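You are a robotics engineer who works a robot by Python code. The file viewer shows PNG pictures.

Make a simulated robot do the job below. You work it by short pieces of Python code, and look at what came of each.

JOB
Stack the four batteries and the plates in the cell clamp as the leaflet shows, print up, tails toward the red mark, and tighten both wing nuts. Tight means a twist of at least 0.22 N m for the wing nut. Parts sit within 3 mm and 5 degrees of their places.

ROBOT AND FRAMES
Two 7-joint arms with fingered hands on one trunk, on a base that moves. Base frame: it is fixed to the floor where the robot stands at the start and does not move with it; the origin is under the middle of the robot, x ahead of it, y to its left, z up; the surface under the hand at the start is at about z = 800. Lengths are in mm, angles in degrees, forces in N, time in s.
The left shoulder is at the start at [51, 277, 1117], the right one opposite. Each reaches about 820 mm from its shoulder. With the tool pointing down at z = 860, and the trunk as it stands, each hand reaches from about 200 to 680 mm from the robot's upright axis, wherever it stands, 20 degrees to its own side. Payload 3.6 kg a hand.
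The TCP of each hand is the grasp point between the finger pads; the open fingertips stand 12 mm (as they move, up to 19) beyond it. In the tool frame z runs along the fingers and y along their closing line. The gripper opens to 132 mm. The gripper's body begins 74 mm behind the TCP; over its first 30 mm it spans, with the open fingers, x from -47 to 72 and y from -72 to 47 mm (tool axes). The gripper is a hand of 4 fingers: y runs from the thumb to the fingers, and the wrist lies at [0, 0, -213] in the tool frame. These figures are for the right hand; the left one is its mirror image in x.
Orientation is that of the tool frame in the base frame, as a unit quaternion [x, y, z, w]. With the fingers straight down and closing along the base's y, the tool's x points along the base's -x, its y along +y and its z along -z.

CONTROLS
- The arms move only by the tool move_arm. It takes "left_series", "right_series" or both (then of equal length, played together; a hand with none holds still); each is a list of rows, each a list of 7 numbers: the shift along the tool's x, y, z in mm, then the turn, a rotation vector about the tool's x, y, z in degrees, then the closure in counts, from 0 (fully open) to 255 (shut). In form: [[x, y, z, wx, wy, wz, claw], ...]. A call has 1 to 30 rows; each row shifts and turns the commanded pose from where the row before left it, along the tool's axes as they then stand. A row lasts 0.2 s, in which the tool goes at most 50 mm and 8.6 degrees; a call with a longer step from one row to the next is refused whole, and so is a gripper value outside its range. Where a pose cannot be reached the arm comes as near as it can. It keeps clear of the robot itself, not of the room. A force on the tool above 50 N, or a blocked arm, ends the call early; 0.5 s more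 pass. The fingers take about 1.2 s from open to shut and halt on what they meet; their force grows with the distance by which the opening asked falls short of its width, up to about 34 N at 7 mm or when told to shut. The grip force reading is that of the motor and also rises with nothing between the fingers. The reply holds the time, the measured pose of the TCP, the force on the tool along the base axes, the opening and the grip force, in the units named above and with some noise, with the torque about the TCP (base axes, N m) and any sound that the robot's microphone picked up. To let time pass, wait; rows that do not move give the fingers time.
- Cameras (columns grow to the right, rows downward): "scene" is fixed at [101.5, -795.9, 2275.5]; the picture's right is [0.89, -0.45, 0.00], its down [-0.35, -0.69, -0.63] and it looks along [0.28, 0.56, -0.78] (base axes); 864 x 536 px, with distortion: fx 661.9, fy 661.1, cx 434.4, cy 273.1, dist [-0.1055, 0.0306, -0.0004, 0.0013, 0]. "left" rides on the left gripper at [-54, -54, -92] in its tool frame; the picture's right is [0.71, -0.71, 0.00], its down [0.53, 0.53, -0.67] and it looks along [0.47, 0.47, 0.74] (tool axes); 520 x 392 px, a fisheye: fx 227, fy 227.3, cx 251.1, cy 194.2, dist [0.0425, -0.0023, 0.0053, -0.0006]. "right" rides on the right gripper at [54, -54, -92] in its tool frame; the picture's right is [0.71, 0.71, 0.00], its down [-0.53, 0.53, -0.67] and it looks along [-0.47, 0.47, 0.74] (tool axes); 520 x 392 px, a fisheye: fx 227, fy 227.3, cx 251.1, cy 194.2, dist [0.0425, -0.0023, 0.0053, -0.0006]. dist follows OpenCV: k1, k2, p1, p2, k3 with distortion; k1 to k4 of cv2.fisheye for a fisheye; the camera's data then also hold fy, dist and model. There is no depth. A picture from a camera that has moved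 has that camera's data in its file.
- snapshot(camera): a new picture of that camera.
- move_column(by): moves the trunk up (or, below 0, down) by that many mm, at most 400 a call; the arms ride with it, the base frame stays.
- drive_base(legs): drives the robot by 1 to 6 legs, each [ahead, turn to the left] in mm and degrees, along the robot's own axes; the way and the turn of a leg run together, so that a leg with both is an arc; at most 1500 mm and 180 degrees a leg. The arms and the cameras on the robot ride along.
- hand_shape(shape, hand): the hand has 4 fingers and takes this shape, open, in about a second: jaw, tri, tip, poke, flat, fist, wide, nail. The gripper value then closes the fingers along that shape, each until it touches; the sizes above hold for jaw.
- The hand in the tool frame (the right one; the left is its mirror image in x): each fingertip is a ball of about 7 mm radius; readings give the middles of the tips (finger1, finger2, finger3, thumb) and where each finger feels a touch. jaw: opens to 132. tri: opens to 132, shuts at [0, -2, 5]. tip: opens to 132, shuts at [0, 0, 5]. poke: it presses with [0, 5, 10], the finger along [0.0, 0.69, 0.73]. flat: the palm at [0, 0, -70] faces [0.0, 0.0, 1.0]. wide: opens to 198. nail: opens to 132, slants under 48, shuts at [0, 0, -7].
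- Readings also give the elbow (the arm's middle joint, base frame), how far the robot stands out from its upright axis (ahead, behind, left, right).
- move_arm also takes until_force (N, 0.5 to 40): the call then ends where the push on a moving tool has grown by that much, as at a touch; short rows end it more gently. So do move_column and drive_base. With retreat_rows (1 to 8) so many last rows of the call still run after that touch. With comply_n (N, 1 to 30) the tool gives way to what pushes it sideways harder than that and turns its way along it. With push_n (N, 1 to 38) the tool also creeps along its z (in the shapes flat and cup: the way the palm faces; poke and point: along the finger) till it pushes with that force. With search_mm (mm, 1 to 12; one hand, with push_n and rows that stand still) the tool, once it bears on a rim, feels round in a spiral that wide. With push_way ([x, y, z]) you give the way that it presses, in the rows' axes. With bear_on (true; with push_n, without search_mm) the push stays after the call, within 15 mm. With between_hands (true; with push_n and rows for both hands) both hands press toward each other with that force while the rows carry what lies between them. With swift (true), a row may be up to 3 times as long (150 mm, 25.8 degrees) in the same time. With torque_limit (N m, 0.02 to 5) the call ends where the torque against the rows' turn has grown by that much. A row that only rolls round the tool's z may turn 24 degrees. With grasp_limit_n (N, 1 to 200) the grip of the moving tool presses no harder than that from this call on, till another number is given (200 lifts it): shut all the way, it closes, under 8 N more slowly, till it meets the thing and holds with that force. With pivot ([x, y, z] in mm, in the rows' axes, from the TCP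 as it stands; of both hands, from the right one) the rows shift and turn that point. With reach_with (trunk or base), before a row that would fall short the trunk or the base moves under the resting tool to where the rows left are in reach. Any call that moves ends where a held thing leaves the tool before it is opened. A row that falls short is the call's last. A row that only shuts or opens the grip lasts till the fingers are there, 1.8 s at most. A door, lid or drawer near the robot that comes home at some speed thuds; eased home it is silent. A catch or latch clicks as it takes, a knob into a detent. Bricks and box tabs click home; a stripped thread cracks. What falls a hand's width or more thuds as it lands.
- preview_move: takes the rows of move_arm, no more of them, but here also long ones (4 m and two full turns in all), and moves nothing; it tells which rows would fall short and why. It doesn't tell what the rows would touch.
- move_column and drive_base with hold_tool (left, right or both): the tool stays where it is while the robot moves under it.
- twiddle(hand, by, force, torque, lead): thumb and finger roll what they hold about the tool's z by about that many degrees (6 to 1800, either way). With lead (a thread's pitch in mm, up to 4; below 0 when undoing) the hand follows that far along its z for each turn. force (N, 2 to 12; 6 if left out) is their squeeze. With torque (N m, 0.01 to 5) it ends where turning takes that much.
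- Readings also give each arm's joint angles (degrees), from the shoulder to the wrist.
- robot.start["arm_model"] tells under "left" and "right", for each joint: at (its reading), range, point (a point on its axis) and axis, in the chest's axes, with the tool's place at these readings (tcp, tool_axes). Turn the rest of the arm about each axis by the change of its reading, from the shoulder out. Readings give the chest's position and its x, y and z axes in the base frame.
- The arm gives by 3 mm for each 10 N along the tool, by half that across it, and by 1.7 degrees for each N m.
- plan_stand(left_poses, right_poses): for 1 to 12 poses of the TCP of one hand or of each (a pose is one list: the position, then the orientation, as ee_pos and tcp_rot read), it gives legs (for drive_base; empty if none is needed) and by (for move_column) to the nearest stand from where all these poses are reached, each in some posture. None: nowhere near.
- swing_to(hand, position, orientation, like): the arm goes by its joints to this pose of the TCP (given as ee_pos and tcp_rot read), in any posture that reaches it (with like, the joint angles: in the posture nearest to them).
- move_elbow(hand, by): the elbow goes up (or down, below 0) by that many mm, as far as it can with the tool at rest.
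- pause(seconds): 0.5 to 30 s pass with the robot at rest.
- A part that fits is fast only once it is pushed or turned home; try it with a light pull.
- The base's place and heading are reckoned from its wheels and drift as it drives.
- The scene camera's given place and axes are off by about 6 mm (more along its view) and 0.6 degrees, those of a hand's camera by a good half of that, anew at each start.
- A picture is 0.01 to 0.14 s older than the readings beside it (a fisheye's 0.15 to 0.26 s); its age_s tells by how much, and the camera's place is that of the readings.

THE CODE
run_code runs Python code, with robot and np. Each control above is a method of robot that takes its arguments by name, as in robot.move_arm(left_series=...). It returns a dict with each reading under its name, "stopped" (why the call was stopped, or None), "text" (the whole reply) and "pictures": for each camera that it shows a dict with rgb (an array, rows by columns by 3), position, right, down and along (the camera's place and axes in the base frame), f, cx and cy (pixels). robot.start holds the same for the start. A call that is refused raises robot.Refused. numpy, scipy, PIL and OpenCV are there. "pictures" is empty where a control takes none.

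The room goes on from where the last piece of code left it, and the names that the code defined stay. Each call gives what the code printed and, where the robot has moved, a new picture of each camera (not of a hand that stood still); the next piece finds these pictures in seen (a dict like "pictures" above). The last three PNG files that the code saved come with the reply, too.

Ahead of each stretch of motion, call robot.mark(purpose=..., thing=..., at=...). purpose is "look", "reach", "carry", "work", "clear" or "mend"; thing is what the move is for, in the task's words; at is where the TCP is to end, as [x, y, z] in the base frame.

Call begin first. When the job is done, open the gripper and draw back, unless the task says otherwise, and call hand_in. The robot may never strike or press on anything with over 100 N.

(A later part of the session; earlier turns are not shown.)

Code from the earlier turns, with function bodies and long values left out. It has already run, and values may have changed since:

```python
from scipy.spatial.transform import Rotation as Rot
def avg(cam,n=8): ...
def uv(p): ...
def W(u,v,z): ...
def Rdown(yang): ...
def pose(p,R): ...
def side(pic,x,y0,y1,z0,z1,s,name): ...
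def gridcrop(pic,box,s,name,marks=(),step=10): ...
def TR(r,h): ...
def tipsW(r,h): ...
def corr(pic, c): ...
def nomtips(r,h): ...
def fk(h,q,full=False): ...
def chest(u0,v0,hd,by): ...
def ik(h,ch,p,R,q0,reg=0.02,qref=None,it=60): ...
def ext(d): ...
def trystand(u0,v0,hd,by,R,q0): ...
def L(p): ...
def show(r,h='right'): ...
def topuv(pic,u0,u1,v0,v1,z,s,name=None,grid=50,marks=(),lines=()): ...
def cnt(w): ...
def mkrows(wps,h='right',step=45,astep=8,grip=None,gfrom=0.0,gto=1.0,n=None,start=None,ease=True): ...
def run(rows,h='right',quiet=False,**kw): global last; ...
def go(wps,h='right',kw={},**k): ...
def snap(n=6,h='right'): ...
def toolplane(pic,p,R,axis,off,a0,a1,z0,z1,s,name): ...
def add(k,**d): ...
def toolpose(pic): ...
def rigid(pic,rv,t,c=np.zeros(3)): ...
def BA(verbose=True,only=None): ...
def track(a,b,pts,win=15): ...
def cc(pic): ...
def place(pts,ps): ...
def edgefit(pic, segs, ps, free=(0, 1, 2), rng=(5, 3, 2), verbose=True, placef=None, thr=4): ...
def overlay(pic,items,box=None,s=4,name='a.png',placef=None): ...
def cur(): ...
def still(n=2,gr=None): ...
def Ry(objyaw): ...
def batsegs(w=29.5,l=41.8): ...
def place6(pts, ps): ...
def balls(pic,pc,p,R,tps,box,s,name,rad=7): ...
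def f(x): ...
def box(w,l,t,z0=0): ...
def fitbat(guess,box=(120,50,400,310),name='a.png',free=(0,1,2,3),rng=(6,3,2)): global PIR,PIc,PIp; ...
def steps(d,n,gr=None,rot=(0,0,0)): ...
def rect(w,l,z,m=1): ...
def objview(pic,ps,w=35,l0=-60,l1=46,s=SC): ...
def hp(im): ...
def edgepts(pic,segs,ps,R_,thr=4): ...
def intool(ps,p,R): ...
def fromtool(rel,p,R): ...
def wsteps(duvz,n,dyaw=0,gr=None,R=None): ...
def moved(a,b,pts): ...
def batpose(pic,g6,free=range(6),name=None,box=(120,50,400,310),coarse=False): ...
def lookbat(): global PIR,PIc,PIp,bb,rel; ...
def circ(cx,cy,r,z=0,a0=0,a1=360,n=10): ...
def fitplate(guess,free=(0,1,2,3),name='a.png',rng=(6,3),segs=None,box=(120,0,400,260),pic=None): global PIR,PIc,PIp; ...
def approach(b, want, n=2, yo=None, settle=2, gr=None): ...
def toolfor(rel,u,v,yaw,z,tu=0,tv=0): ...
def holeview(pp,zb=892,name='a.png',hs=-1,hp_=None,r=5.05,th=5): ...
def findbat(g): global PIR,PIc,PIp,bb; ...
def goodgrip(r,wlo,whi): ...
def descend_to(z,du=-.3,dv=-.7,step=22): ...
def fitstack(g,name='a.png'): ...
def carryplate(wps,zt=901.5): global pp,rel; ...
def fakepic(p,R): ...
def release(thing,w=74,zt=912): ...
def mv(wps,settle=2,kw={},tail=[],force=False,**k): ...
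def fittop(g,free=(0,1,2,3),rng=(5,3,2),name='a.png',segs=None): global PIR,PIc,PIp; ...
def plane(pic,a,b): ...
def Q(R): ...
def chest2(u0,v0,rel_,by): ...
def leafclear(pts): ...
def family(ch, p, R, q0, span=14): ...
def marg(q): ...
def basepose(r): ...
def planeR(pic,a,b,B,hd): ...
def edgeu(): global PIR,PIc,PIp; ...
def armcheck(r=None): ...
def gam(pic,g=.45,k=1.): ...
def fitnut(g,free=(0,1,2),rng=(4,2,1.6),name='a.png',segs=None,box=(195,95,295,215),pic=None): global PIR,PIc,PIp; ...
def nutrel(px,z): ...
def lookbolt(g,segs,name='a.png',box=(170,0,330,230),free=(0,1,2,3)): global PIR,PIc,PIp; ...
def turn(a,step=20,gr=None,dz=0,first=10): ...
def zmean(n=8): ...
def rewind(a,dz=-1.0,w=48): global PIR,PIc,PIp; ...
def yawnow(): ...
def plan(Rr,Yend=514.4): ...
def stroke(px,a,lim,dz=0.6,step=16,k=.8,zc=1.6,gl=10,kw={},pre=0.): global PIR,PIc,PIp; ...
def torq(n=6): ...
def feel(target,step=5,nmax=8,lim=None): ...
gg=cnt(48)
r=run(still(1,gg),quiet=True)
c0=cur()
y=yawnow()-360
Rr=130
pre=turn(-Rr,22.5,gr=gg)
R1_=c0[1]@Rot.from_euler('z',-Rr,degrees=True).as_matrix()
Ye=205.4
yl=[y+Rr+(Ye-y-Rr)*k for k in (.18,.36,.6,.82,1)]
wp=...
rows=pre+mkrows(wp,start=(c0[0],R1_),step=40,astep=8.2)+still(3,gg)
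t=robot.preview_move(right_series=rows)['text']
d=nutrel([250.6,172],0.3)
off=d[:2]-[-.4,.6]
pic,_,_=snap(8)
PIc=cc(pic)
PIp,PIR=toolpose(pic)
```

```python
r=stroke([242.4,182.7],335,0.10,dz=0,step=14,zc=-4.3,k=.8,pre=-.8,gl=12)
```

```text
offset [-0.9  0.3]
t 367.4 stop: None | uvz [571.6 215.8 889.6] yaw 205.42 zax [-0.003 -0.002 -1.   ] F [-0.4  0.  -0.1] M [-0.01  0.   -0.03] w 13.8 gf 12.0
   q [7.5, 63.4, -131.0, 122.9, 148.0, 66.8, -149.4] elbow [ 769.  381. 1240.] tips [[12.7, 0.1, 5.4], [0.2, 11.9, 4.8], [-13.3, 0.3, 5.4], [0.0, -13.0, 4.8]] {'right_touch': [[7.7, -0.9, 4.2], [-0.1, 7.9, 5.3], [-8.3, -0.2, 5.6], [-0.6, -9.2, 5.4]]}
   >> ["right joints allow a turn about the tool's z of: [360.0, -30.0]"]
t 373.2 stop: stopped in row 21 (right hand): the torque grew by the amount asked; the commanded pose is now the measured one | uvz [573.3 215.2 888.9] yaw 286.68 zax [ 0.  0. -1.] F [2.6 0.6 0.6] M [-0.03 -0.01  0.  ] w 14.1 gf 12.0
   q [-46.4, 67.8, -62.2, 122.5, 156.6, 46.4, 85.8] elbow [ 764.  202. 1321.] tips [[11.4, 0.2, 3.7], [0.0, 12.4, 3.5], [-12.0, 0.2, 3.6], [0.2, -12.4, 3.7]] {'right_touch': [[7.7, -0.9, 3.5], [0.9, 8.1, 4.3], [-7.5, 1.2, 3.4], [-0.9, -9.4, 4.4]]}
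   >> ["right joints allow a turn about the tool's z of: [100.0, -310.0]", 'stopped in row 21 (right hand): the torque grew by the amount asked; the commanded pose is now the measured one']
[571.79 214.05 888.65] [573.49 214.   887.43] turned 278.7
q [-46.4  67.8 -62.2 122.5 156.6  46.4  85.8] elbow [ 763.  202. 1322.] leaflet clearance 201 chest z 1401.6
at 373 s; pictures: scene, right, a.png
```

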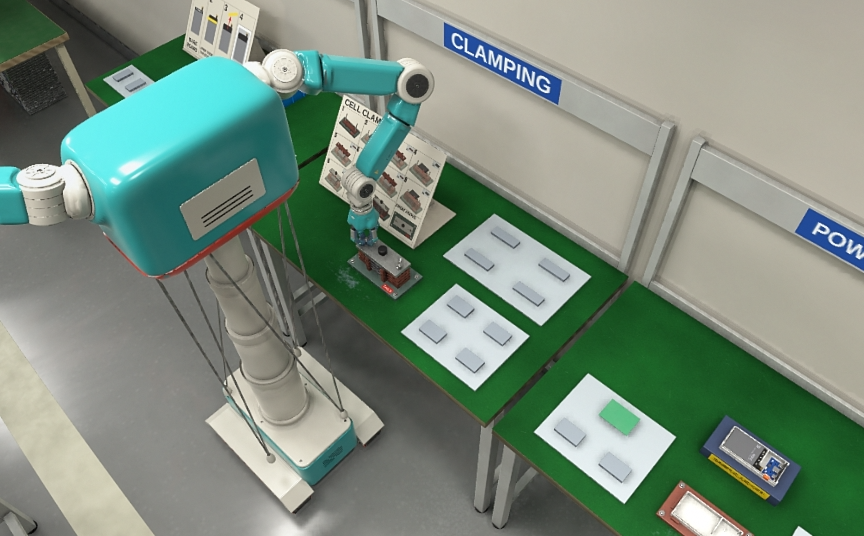

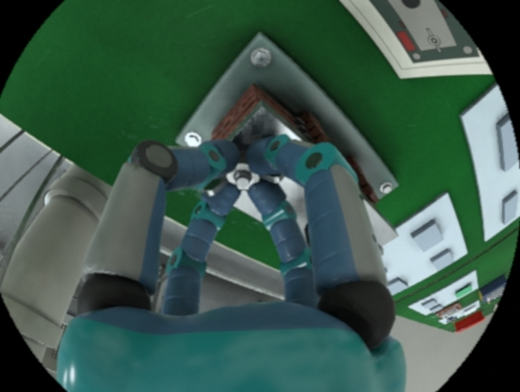

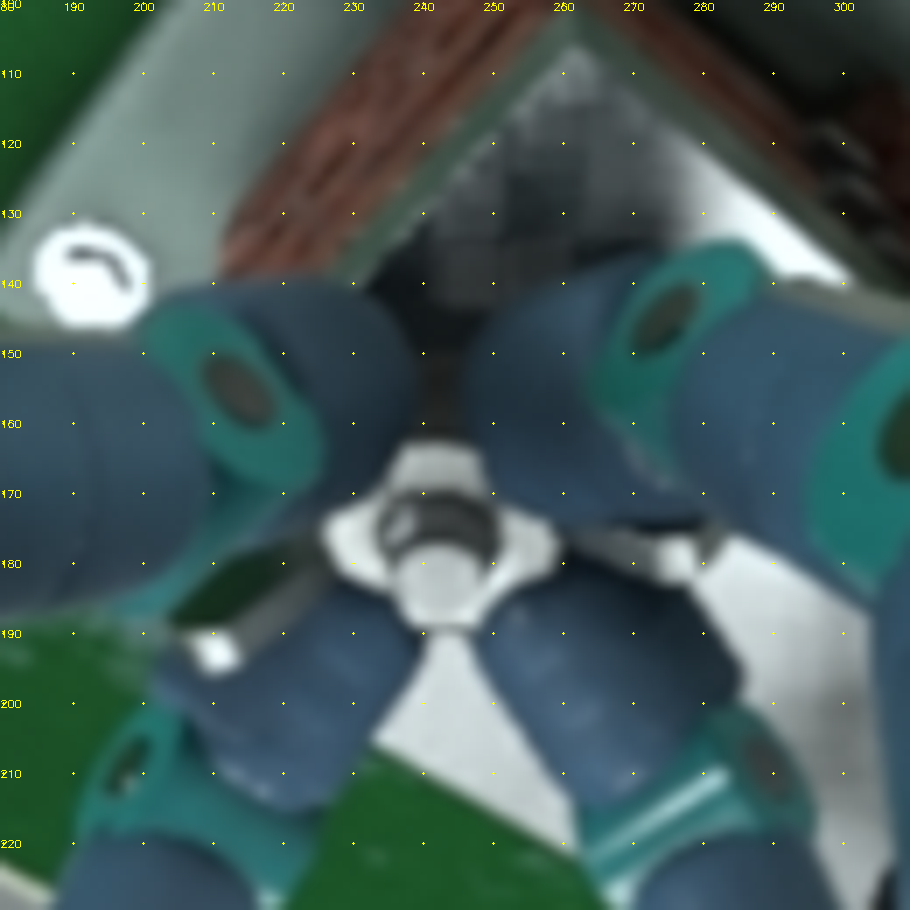

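```python
run(still(1,255),grasp_limit_n=22)
r=feel(0.14,5,4);show(r,'right')
pic,_,_=snap(8);PIc=cc(pic);PIp,PIR=toolpose(pic)
gridcrop(PIc,(180,100,310,230),7,'a.png')
```

```text
t 373.9 stop: None | uvz [573.4 215.4 888.5] yaw 286.55 zax [ 0.  0. -1.] F [1.  1.1 0.1] M [-0.03 -0.01 -0.02] w 15.0 gf 22.3
   q [-46.3, 67.7, -62.2, 122.4, 156.6, 46.4, 85.9] elbow [ 764.  202. 1321.] tips [[11.4, 0.2, 3.7], [0.1, 11.1, 4.3], [-10.7, 0.2, 3.4], [0.2, -12.4, 3.7]] {'right_touch': [[7.8, 0.1, 4.1], [1.0, 7.9, 4.1], [-8.2, 0.1, 4.0], [0.6, -8.2, 3.8]]}
   >> ["right joints allow a turn about the tool's z of: [100.0, -310.0]"]
[(5, 0.09, 14.7, 22.2), (10, 0.09, 14.8, 21.7), (15, 0.12, 14.7, 21.8), (20, 0.13, 14.6, 22.1)]
t 378.3 stop: None | uvz [573.3 215.2 889.1] yaw 267.14 zax [ 0.003  0.001 -1.   ] F [ 1.3  2.2 -2. ] M [-0.05  0.02  0.13] w 14.6 gf 22.1
   q [-46.0, 67.9, -62.7, 122.5, 156.4, 46.6, 105.8] elbow [ 763.  202. 1320.] tips [[11.4, 0.2, 3.7], [0.1, 11.1, 4.3], [-10.7, 0.2, 3.4], [0.2, -12.4, 3.7]] {'right_touch': [[8.0, -0.1, 3.7], [0.4, 8.0, 4.1], [-8.5, -0.4, 4.3], [0.4, -7.3, 3.7]]}
at 378 s; pictures: scene, right, a.png
```

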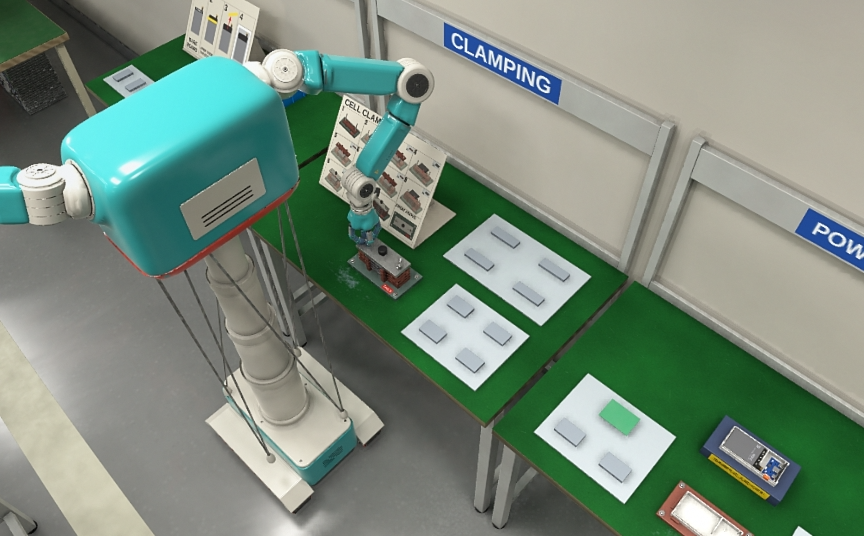

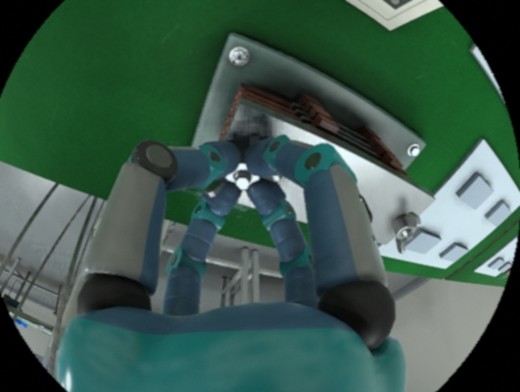

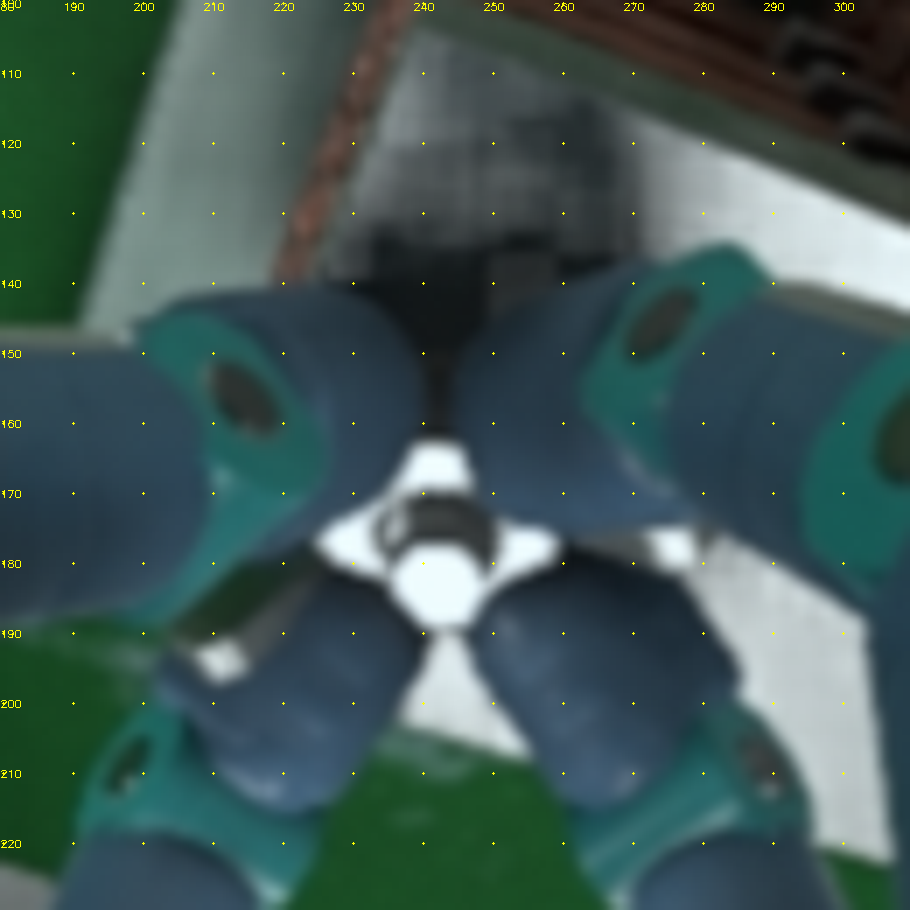

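```python
print(yawnow(), zmean().round(2)); armcheck()
robot.mark(purpose='work',thing='far wing nut',at=[float(x) for x in cur()[0]])
r=feel(0.30,step=6,nmax=8)
print(yawnow(), zmean().round(2)); armcheck()
pic,_,_=snap(8);PIc=cc(pic);PIp,PIR=toolpose(pic)
gridcrop(PIc,(180,100,310,230),7,'a.png')
print(r['text'])
```

```text
267.063329589884 [572.39 214.75 887.31]
q [-46.   67.9 -62.7 122.5 156.4  46.6 105.8] elbow [ 763.  204. 1321.] leaflet clearance 200 chest z 1401.1
[(6, 0.09, 14.6, 21.9), (12, 0.12, 14.6, 21.5), (18, 0.14, 14.6, 21.9), (24, 0.05, 14.5, 22.0), (30, 0.09, 14.5, 21.4), (36, 0.14, 14.5, 21.4), (42, 0.14, 14.5, 21.6), (48, 0.14, 14.5, 21.9)]
219.28421738660955 [572.56 212.63 888.9 ]
q [-52.6  64.9 -54.1 122.2 159.   44.3 146.2] elbow [ 751.  179. 1328.] leaflet clearance 208 chest z 1401.0
time_s: 387.1
left_ee_pos: [-369.8, 672.1, 1414.3]
left_tcp_rot: [0.821, -0.57, 0.0, 0.0]
left_force: [0.2, 0.0, 0.5]
left_moment: [0.0, 0.02, 0.04]
left_grip_width: 131.9
left_gripper_force: 0.0
left_shape: jaw
left_fingertips: [[-72.9, -0.1, 4.9], [0.1, 72.5, 4.5], [73.1, -0.4, 4.3], [0.0, -72.3, 5.7]]
left_joint angles: [87.1, 73.3, -50.9, 96.5, -72.9, 114.6, -41.9]
left_elbow: [-463.3, 430.1, 1501.2]
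right_ee_pos: [469.1, 393.3, 889.1]
right_tcp_rot: [0.904, -0.428, -0.001, -0.001]
right_force: [0.5, 2.6, -2.1]
right_moment: [-0.01, 0.01, 0.14]
right_grip_width: 14.5
right_gripper_force: 21.9
right_shape: jaw
right_fingertips: [[9.9, 0.7, 4.1], [0.1, 11.1, 4.3], [-10.7, 0.2, 3.4], [0.2, -12.4, 3.7]]
right_touch: [[7.5, 1.0, 4.0], [0.3, 8.1, 3.3], [-8.0, 0.0, 4.0], [-0.7, -7.8, 4.5]]
right_joint angles: [-52.6, 64.9, -54.1, 122.2, 159.0, 44.3, 146.2]
right_elbow: [648.8, 418.3, 1330.0]
right joints allow a turn about the tool's z of: [30.0, -360.0]
trunk travel left (down, up): [-678.0, -2.0]
robot x, y, heading: [88.8, 389.0, 110.6]
stands out: [508.0, 255.0, 579.0, 610.0]
chest position: [93.3, 390.1, 1401.0]
chest axes: [[-0.3493, 0.937, 0.0004], [-0.937, -0.3493, 0.0005], [0.0006, -0.0003, 1.0]]
at 387 s; pictures: scene, right, a.png
```

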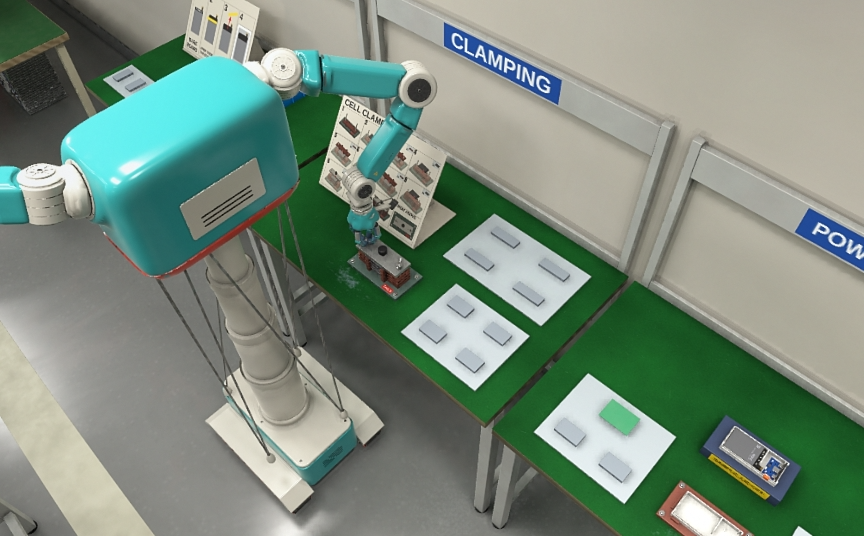

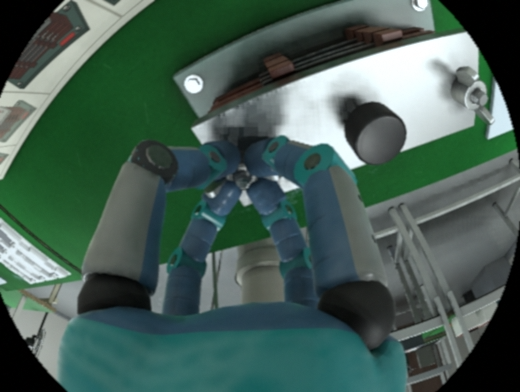

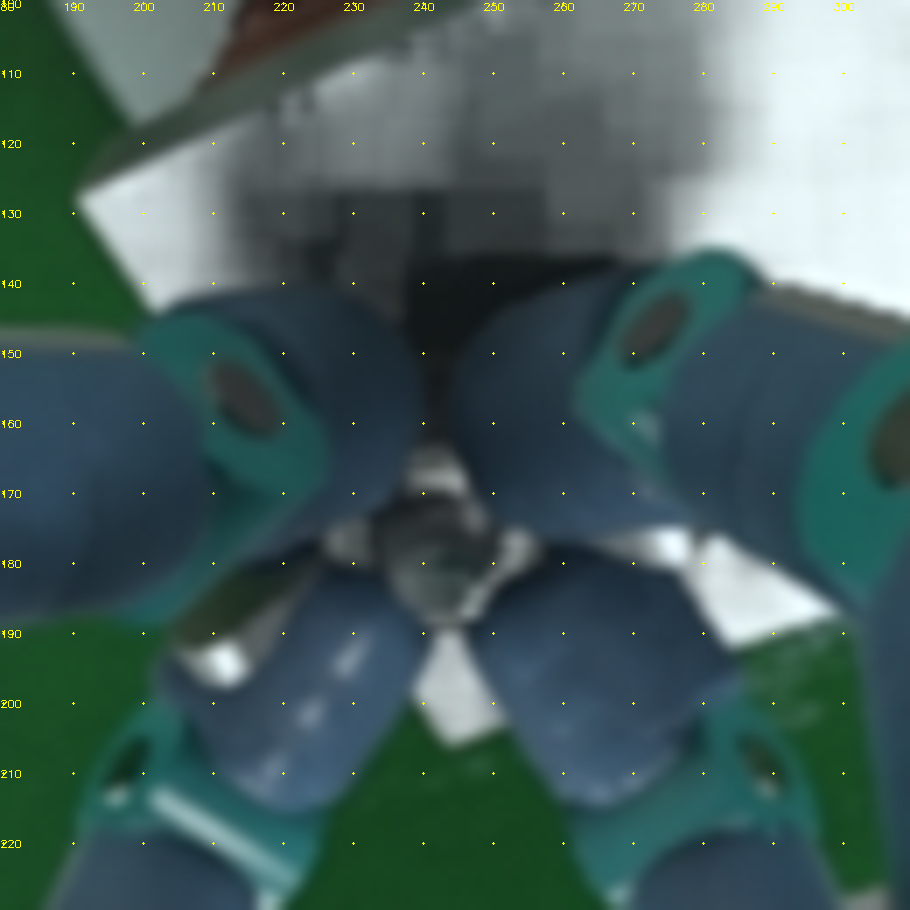

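```python
for n in ['TPa','TPb','TPc','CKa','TE2']:
    print(n, type(globals().get(n)), repr(globals().get(n))[:600])
for px in [(212,194),(276,177),(243,179)]:
    print(px, nutrel(px,0.).round(1), nutrel(px,-3.).round(1))
from PIL import Image
Image.fromarray(PIc['rgb']).resize((1560,1176),Image.BICUBIC).save('b.png')
```

```text
TPa <class 'list'> [((29.8, -77, 0), (29.8, 77, 0)), ((14, -80.3, 0), (28, -80.3, 0)), ((15, 80.3, 0), (28, 80.3, 0)), ((-29.8, -25, 0), (-29.8, -38, 0)), ((-29.8, -70, 0), (-29.8, -63, 0)), ((-29.8, 40, 0), (-29.8, 62, 0))]
TPb <class 'list'> [((29.8, -77, 0), (29.8, 77, 0)), ((14, -80.3, 0), (28, -80.3, 0)), ((15, 80.3, 0), (28, 80.3, 0)), ((-29.8, -72, 0), (-29.8, -66, 0)), ((-29.8, 25, 0), (-29.8, 62, 0))]
TPc <class 'list'> [((-18, -80.3, 0), (18, -80.3, 0)), ((-29.8, -76, 0), (-29.8, -58, 0)), ((29.8, -68, 0), (29.8, -48, 0)), ((-27, 80.3, 0), (-18, 80.3, 0)), ((10, 80.3, 0), (27, 80.3, 0)), ((29.8, 25, 0), (29.8, 76, 0)), ((-29.8, 35, 0), (-29.8, 76, 0))]
CKa <class 'list'> [((55.2, -95, -12), (55.2, 95, -12)), ((15, -100.3, -12), (52, -100.3, -12)), ((25, 100.3, -12), (52, 100.3, -12))]
TE2 <class 'list'> [((29.8, -76, 0), (29.8, 76, 0)), ((-29.8, -76, 0), (-29.8, 76, 0)), ((-22, 80.3, 0), (-8, 80.3, 0)), ((8, 80.3, 0), (22, 80.3, 0))]
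(212, 194) [-20.9  -2.9   0. ] [-18.5  -4.3  -3. ]
(276, 177) [10.5 12.4  0. ] [11.8 10.5 -3. ]
(243, 179) [-2.   1.8 -0. ] [-0.2  0.2 -3. ]
at 387 s; pictures: b.png
```

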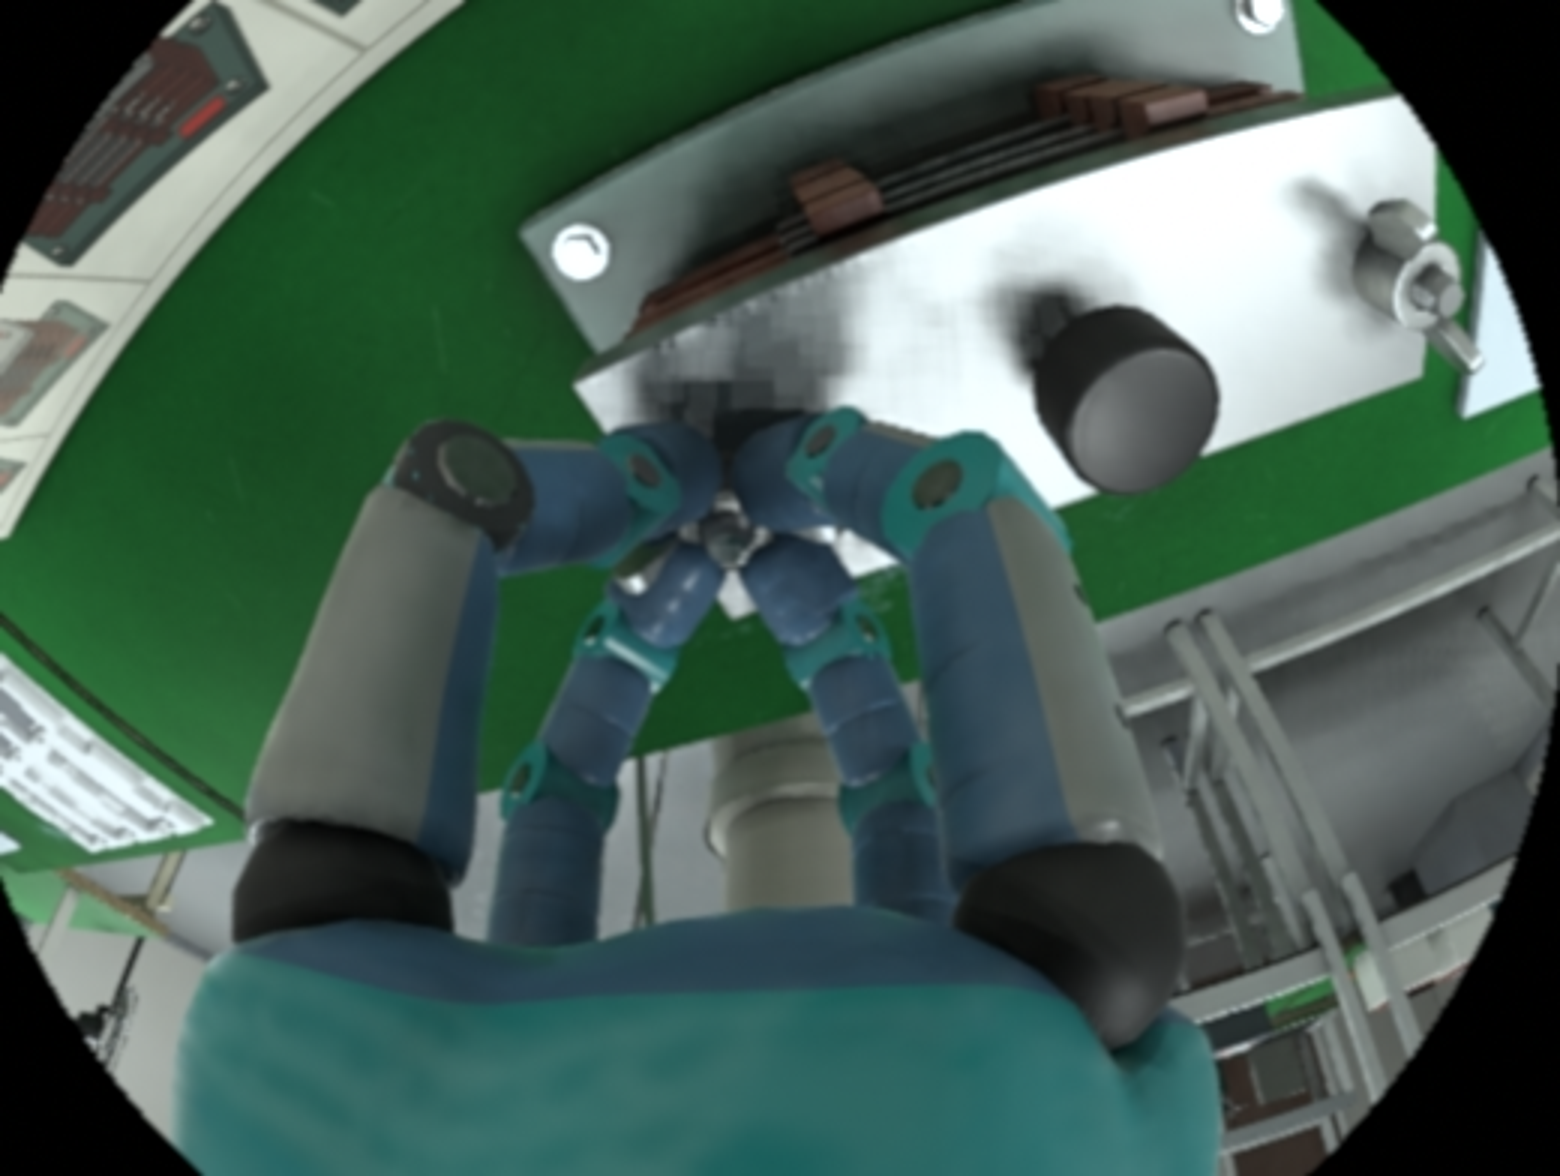

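```python
def mz(n=20):
    rs=[robot.snapshot(camera='right') for i in range(n)]
    if 'right_moment' not in rs[0]: return None
    M=np.array([r['right_moment'] for r in rs]);F=np.array([r['right_force'] for r in rs])
    return M.mean(0).round(3),M.std(0).round(3),F.mean(0).round(1)
print(robot.snapshot(camera='right').keys())
print(mz())
r=run(turn(24,8)+still(4),torque_limit=0.2)
print(r['right_moment'],r['right_force'],mz())
print(yawnow(), zmean().round(2)); armcheck()
pic,_,_=snap(8);PIc=cc(pic);PIp,PIR=toolpose(pic)
gridcrop(PIc,(180,100,310,230),7,'a.png')
```

```text
dict_keys(['stopped', 'text', 'taken', 'pictures'])
None
t 389.2 stop: None | uvz [573.  215.3 889.1] yaw 195.21 zax [-0.002  0.003 -1.   ] F [-0.6  2.5 -2.3] M [0.01 0.01 0.17] w 14.5 gf 22.6
   q [-58.0, 61.7, -46.7, 122.1, 162.3, 42.3, 162.6] elbow [ 737.  156. 1336.] tips [[9.9, 0.7, 4.1], [0.1, 11.1, 4.3], [-10.7, 0.2, 3.4], [0.2, -12.4, 3.7]] {'right_touch': [[8.4, 1.7, 3.2], [-0.1, 8.0, 4.0], [-7.8, -0.1, 4.0], [-0.5, -7.6, 3.6]]}
   >> ["right joints allow a turn about the tool's z of: [10.0, -360.0]"]
[0.01, 0.01, 0.17] [-1.4, 2.2, -2.3] None
195.1982681625625 [571.54 213.38 886.54]
q [-58.   61.7 -46.7 122.1 162.3  42.3 162.6] elbow [ 737.  158. 1334.] leaflet clearance 213 chest z 1400.5
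at 389 s; pictures: scene, right, a.png
```

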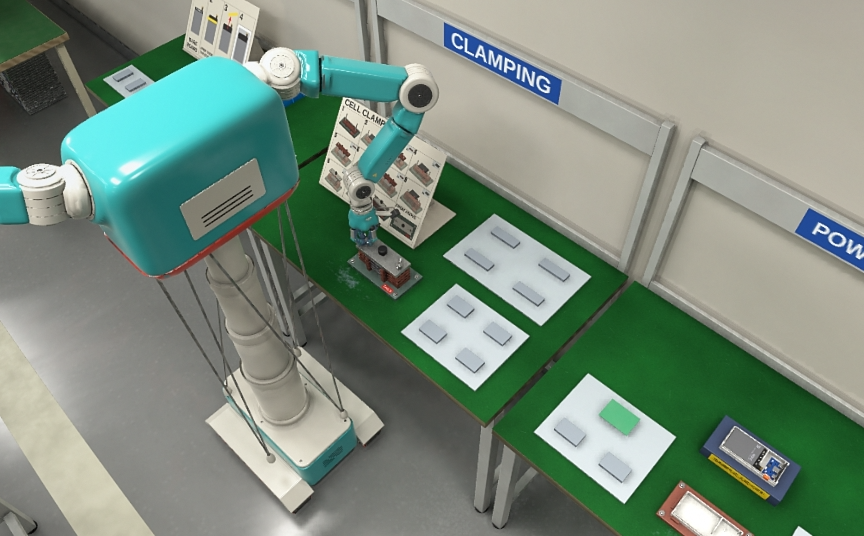

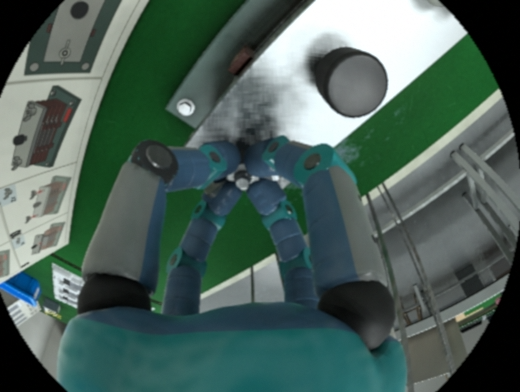

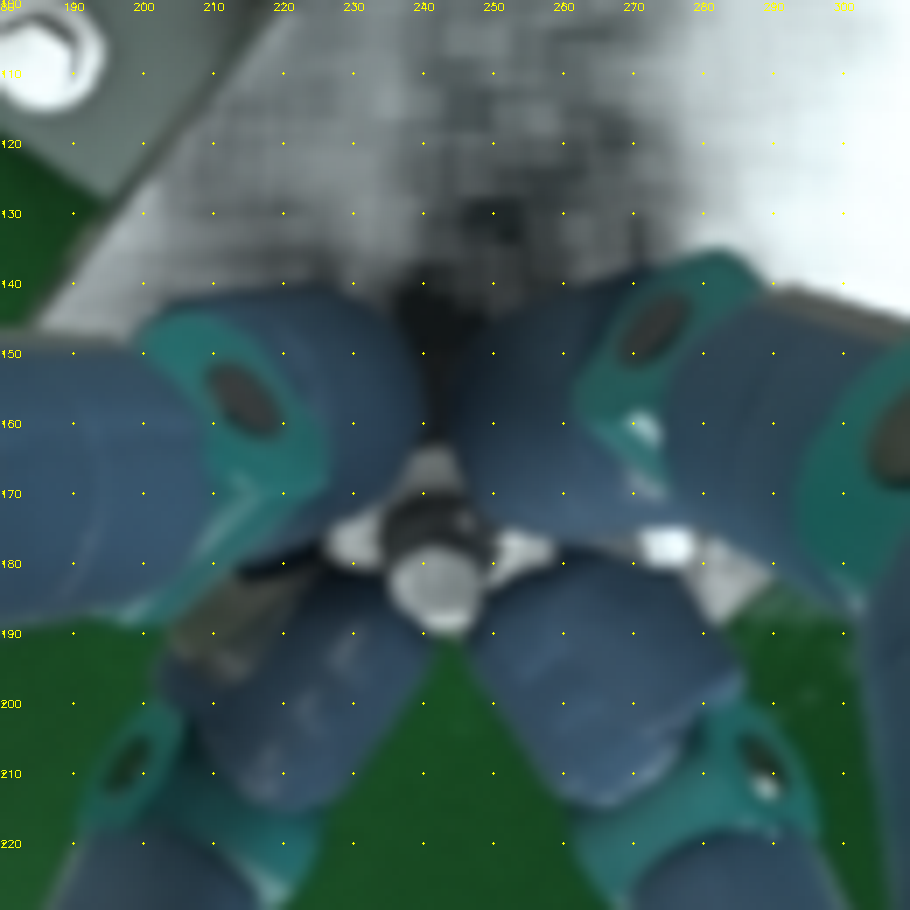

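```python
rewind(289,dz=-0.8)
```

```text
>> ["right joints allow a turn about the tool's z of: [10.0, -360.0]"]
t 394.6 stop: None | uvz [572.2 215.2 889.7] yaw 124.19 zax [-0.002  0.002 -1.   ] F [ 0.8 -0.7  0.3] M [ 0.02 -0.01  0.01] w 48.7 gf 0.0
   q [3.6, 65.3, -125.7, 122.5, 147.8, 64.8, -71.6] elbow [ 771.  363. 1253.] tips [[31.1, -0.6, 5.2], [0.0, 30.7, 5.4], [-30.5, 0.2, 5.1], [0.7, -31.0, 4.8]] {}
   >> ["right joints allow a turn about the tool's z of: [300.0, -110.0]"]
q [   3.6   65.3 -125.7  122.5  147.8   64.8  -71.6] elbow [ 773.  365. 1250.] leaflet clearance 160 chest z 1401.1
[571.96 212.93 889.46]
at 395 s; pictures: scene, right, a.png
```

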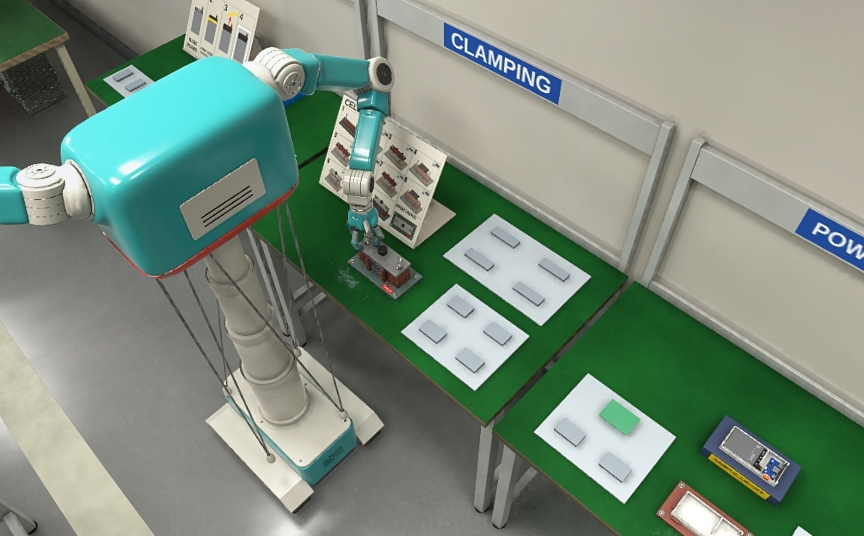

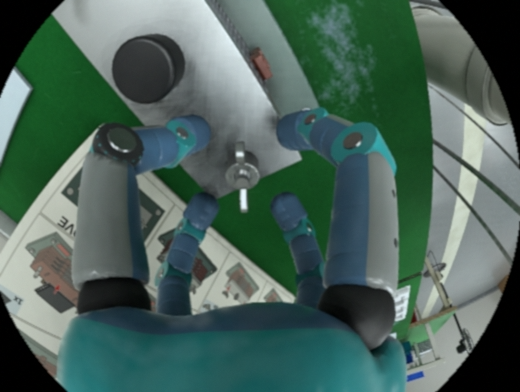

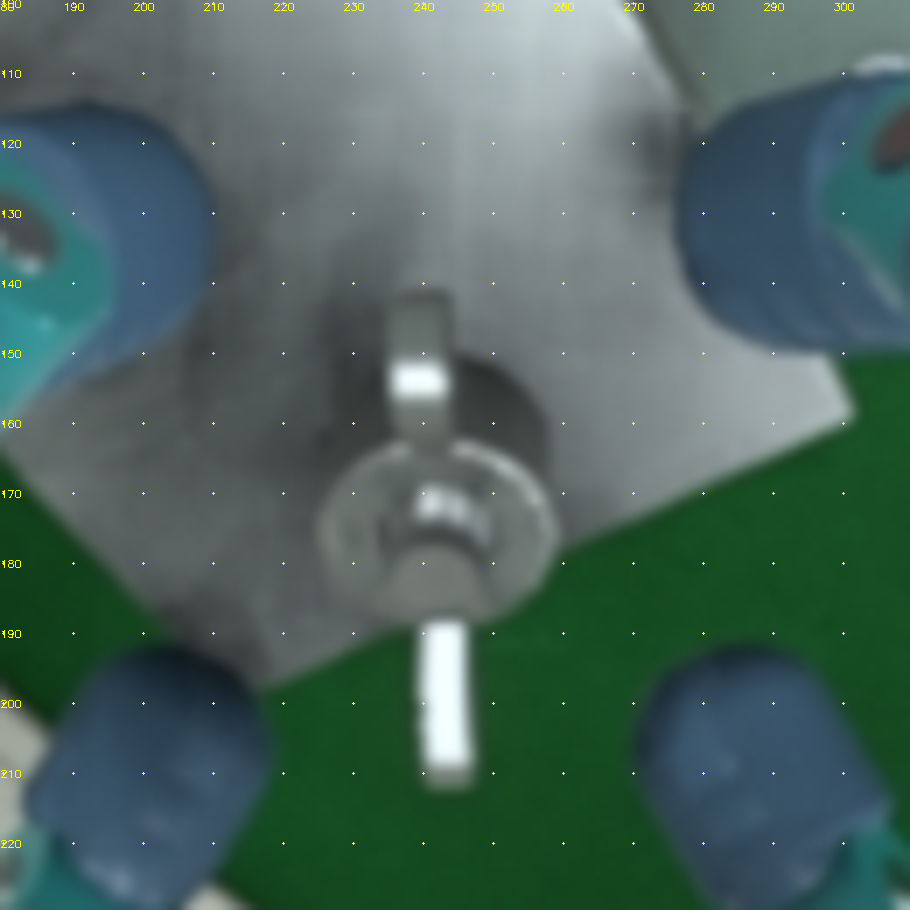

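```python
r=run(still(1,255)+still(1,255),grasp_limit_n=24)
t=r.get('right_touch');assert t and sum(x is not None for x in t)>=3 and r['right_grip_width']<17
y0=yawnow()
r=run(turn(125,10,dz=0.5)+still(4),torque_limit=0.36)
print('turned',(y0-yawnow())%360);armcheck()
pic,_,_=snap(8);PIc=cc(pic);PIp,PIR=toolpose(pic)
gridcrop(PIc,(180,100,310,230),7,'a.png')
```

```text
t 396.7 stop: None | uvz [572.4 216.1 889.4] yaw 123.97 zax [-0.002  0.002 -1.   ] F [-2.7 -1.2 -0.6] M [-0.04  0.01 -0.04] w 13.7 gf 23.7
   q [3.6, 65.1, -125.6, 122.4, 147.9, 64.7, -71.4] elbow [ 772.  366. 1251.] tips [[10.4, -0.4, 5.0], [-0.1, 11.6, 4.5], [-13.1, 0.0, 5.5], [-0.2, -11.0, 3.5]] {'right_touch': [[7.5, -0.6, 4.8], [-1.0, 8.7, 4.5], [-10.7, 0.6, 5.1], [-0.4, -7.9, 3.5]]}
   >> ["right joints allow a turn about the tool's z of: [300.0, -110.0]"]
t 401.6 stop: None | uvz [572.6 215.5 888.6] yaw 358.87 zax [ 0.003  0.008 -1.   ] F [-1.8  3.1 -0.1] M [-0.03  0.01  0.24] w 12.8 gf 23.7
   q [-24.5, 71.4, -90.0, 122.8, 150.2, 53.8, 32.6] elbow [ 783.  276. 1293.] tips [[10.4, -0.1, 5.6], [-0.1, 11.6, 4.5], [-12.1, -0.5, 4.3], [-0.2, -11.0, 3.5]] {'right_touch': [[8.1, 0.0, 5.2], [-0.2, 7.2, 4.7], [-7.7, -0.3, 4.8], [1.2, -8.3, 4.2]]}
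   >> ["right joints allow a turn about the tool's z of: [170.0, -240.0]"]
turned 125.13865066921852
q [-24.5  71.4 -90.  122.8 150.2  53.8  32.6] elbow [ 782.  272. 1295.] leaflet clearance 181 chest z 1401.2
at 402 s; pictures: scene, right, a.png
```

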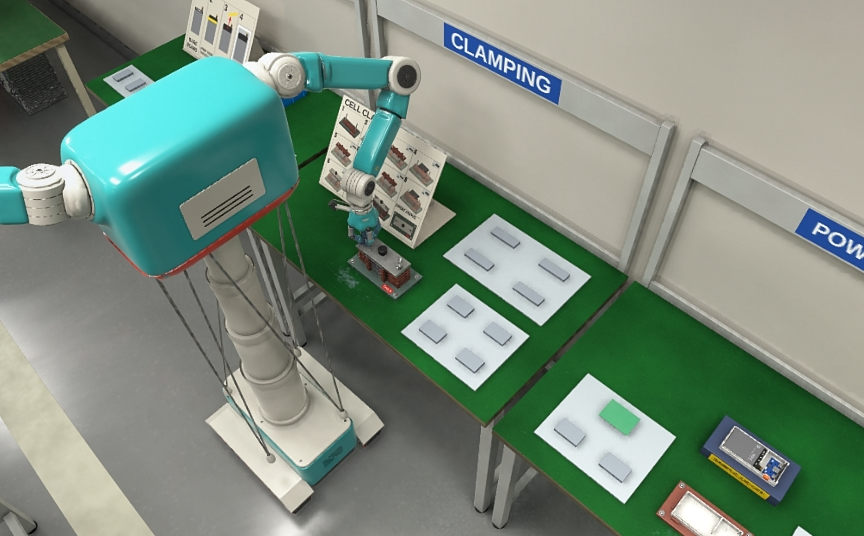

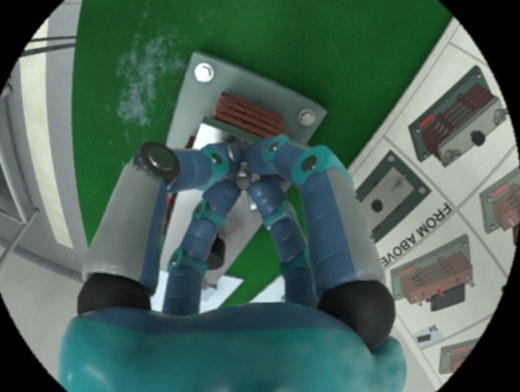

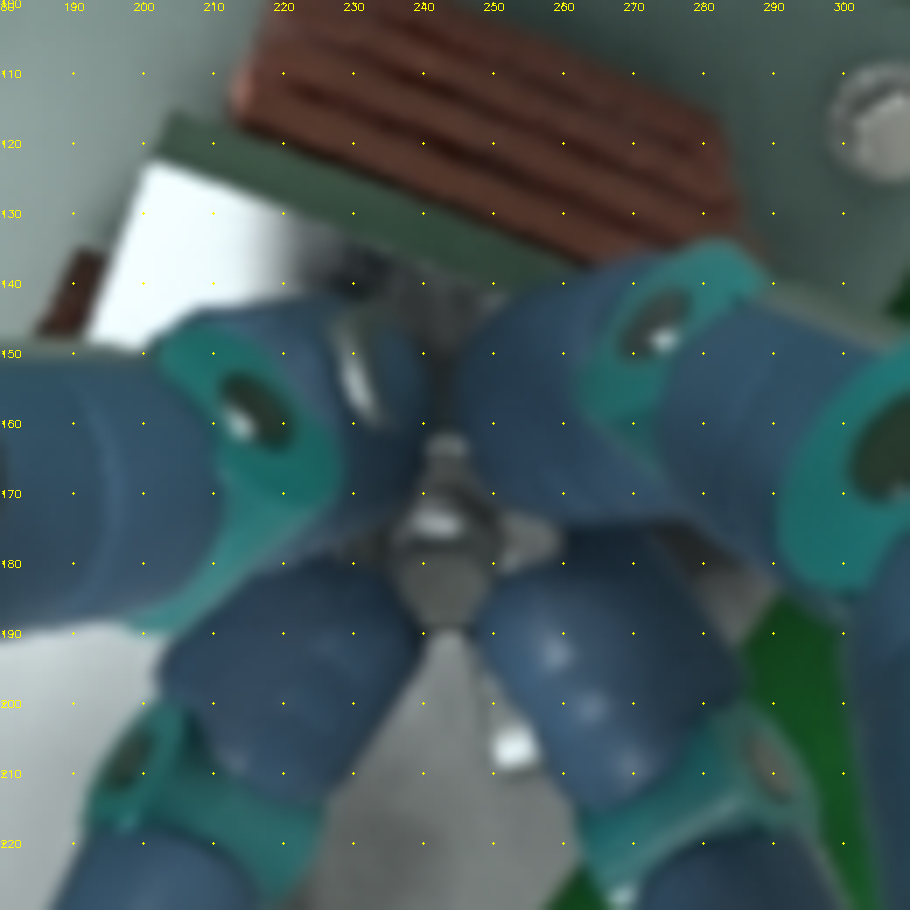

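```python
y0=yawnow()
r=run(turn(60,8,dz=0.2)+still(4),torque_limit=0.3)
print('turned',(y0-yawnow())%360);armcheck()
pic,_,_=snap(8);PIc=cc(pic);PIp,PIR=toolpose(pic)
gridcrop(PIc,(180,100,310,230),7,'a.png')
```

```text
t 404.7 stop: None | uvz [572.9 215.4 888.6] yaw 299.44 zax [ 0.002  0.006 -1.   ] F [ 1.3  1.9 -1. ] M [-0.01 -0.01  0.33] w 12.3 gf 24.2
   q [-39.0, 69.9, -71.7, 122.7, 153.8, 49.1, 80.4] elbow [ 771.  227. 1313.] tips [[10.4, -0.1, 5.6], [0.3, 11.1, 3.4], [-11.3, -0.7, 4.4], [-0.2, -11.0, 3.5]] {'right_touch': [[8.1, 0.5, 5.3], [-0.7, 9.0, 3.9], [-7.7, -0.2, 3.6], [2.4, -8.6, 5.4]]}
   >> ["right joints allow a turn about the tool's z of: [110.0, -300.0]"]
turned 59.426370907519015
q [-39.   69.9 -71.7 122.7 153.8  49.1  80.4] elbow [ 772.  226. 1313.] leaflet clearance 194 chest z 1401.6
at 405 s; pictures: scene, right, a.png
```

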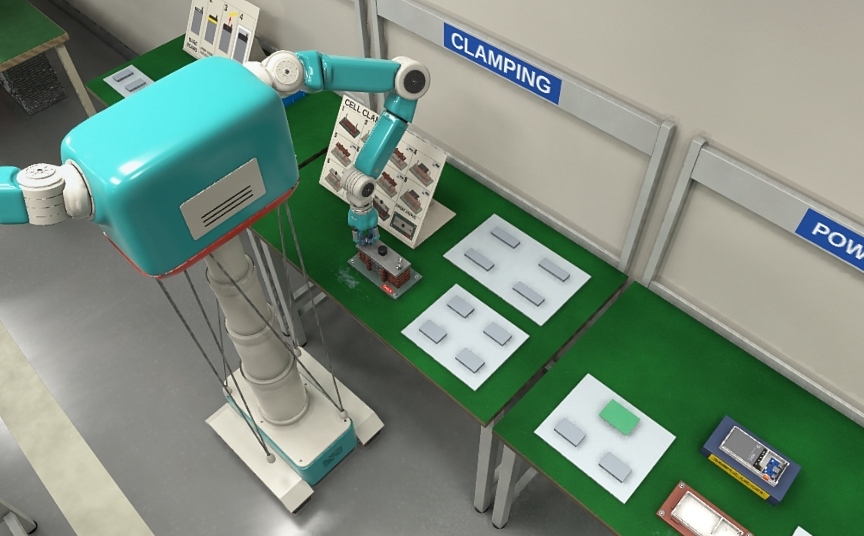

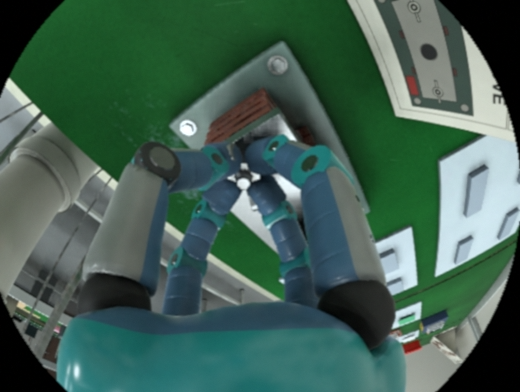

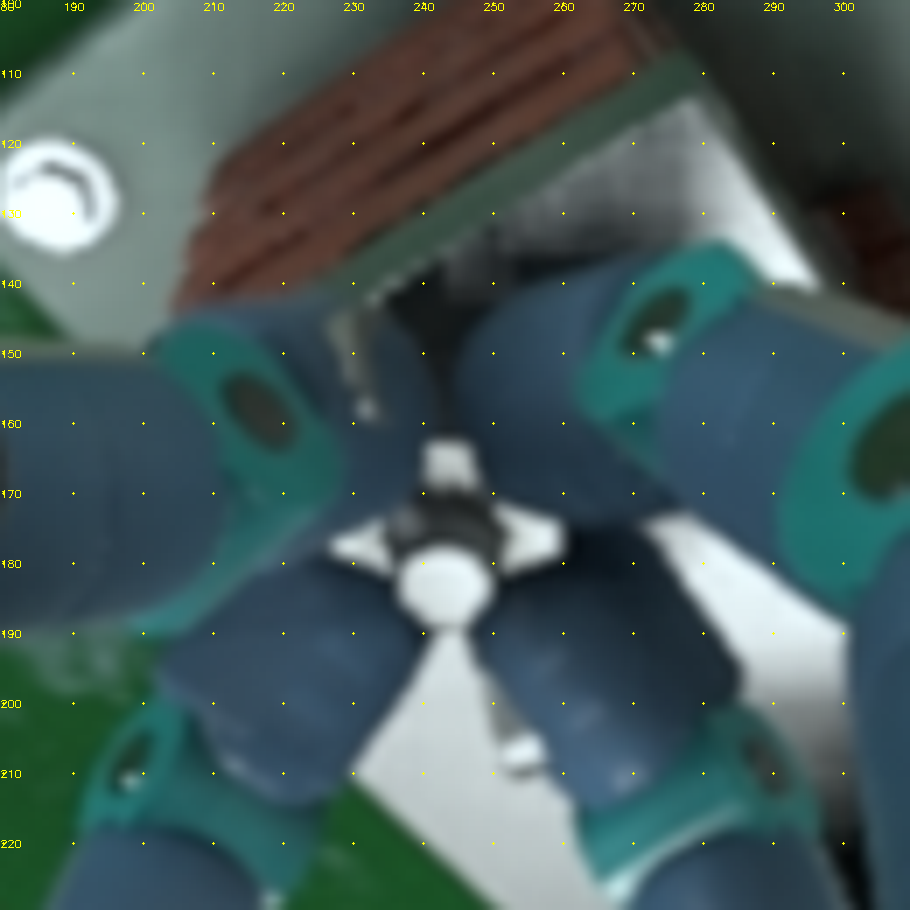

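```python
gg=cnt(48)
robot.mark(purpose='reach',thing='near wing nut',at=[float(x) for x in W(572.3,83.5,893)])
r=run(still(1,gg),quiet=True);print(r['right_grip_width'],r['right_moment']);assert r['right_grip_width']>40
pic,_,_=snap(8);PA=cc(pic);gridcrop(PA,(180,100,310,230),7,'b.png')
y=yawnow();print(y)
def pathB(y0,start=None):
    return [(W(572.6,213,912),Rdown(y0+22)),(W(572.5,185,927),Rdown(y0+52)),(W(572.4,115,927),Rdown(y0+95)),(W(572.3,85.5,912),Rdown(y0+122)),(W(572.3,83.5,893),Rdown(182))]
rows0=turn(-(182+360-140-y),22.5,gr=gg)
p,R=cur();R1=R@Rot.from_rotvec([0,0,-(182+360-140-y)],degrees=True).as_matrix()
rows1=mkrows(pathB(42),start=(p,R1),astep=8.3)
rows=rows0+rows1+still(2,gg);print(len(rows0),len(rows1),len(rows))
print(robot.preview_move(right_series=rows)['text'][:400])
```

```text
   >> ["right joints allow a turn about the tool's z of: [110.0, -300.0]"]
48.2 [0.0, -0.01, 0.0]
298.8498511062455
6 18 26
every row is in reach
right fingertips at the last pose, as now bent (base frame): [[514.0, 238.0, 888.0], [481.0, 268.0, 888.0], [511.0, 299.0, 888.0], [544.0, 271.0, 888.0]]
at 406 s; pictures: scene, right, b.png
```

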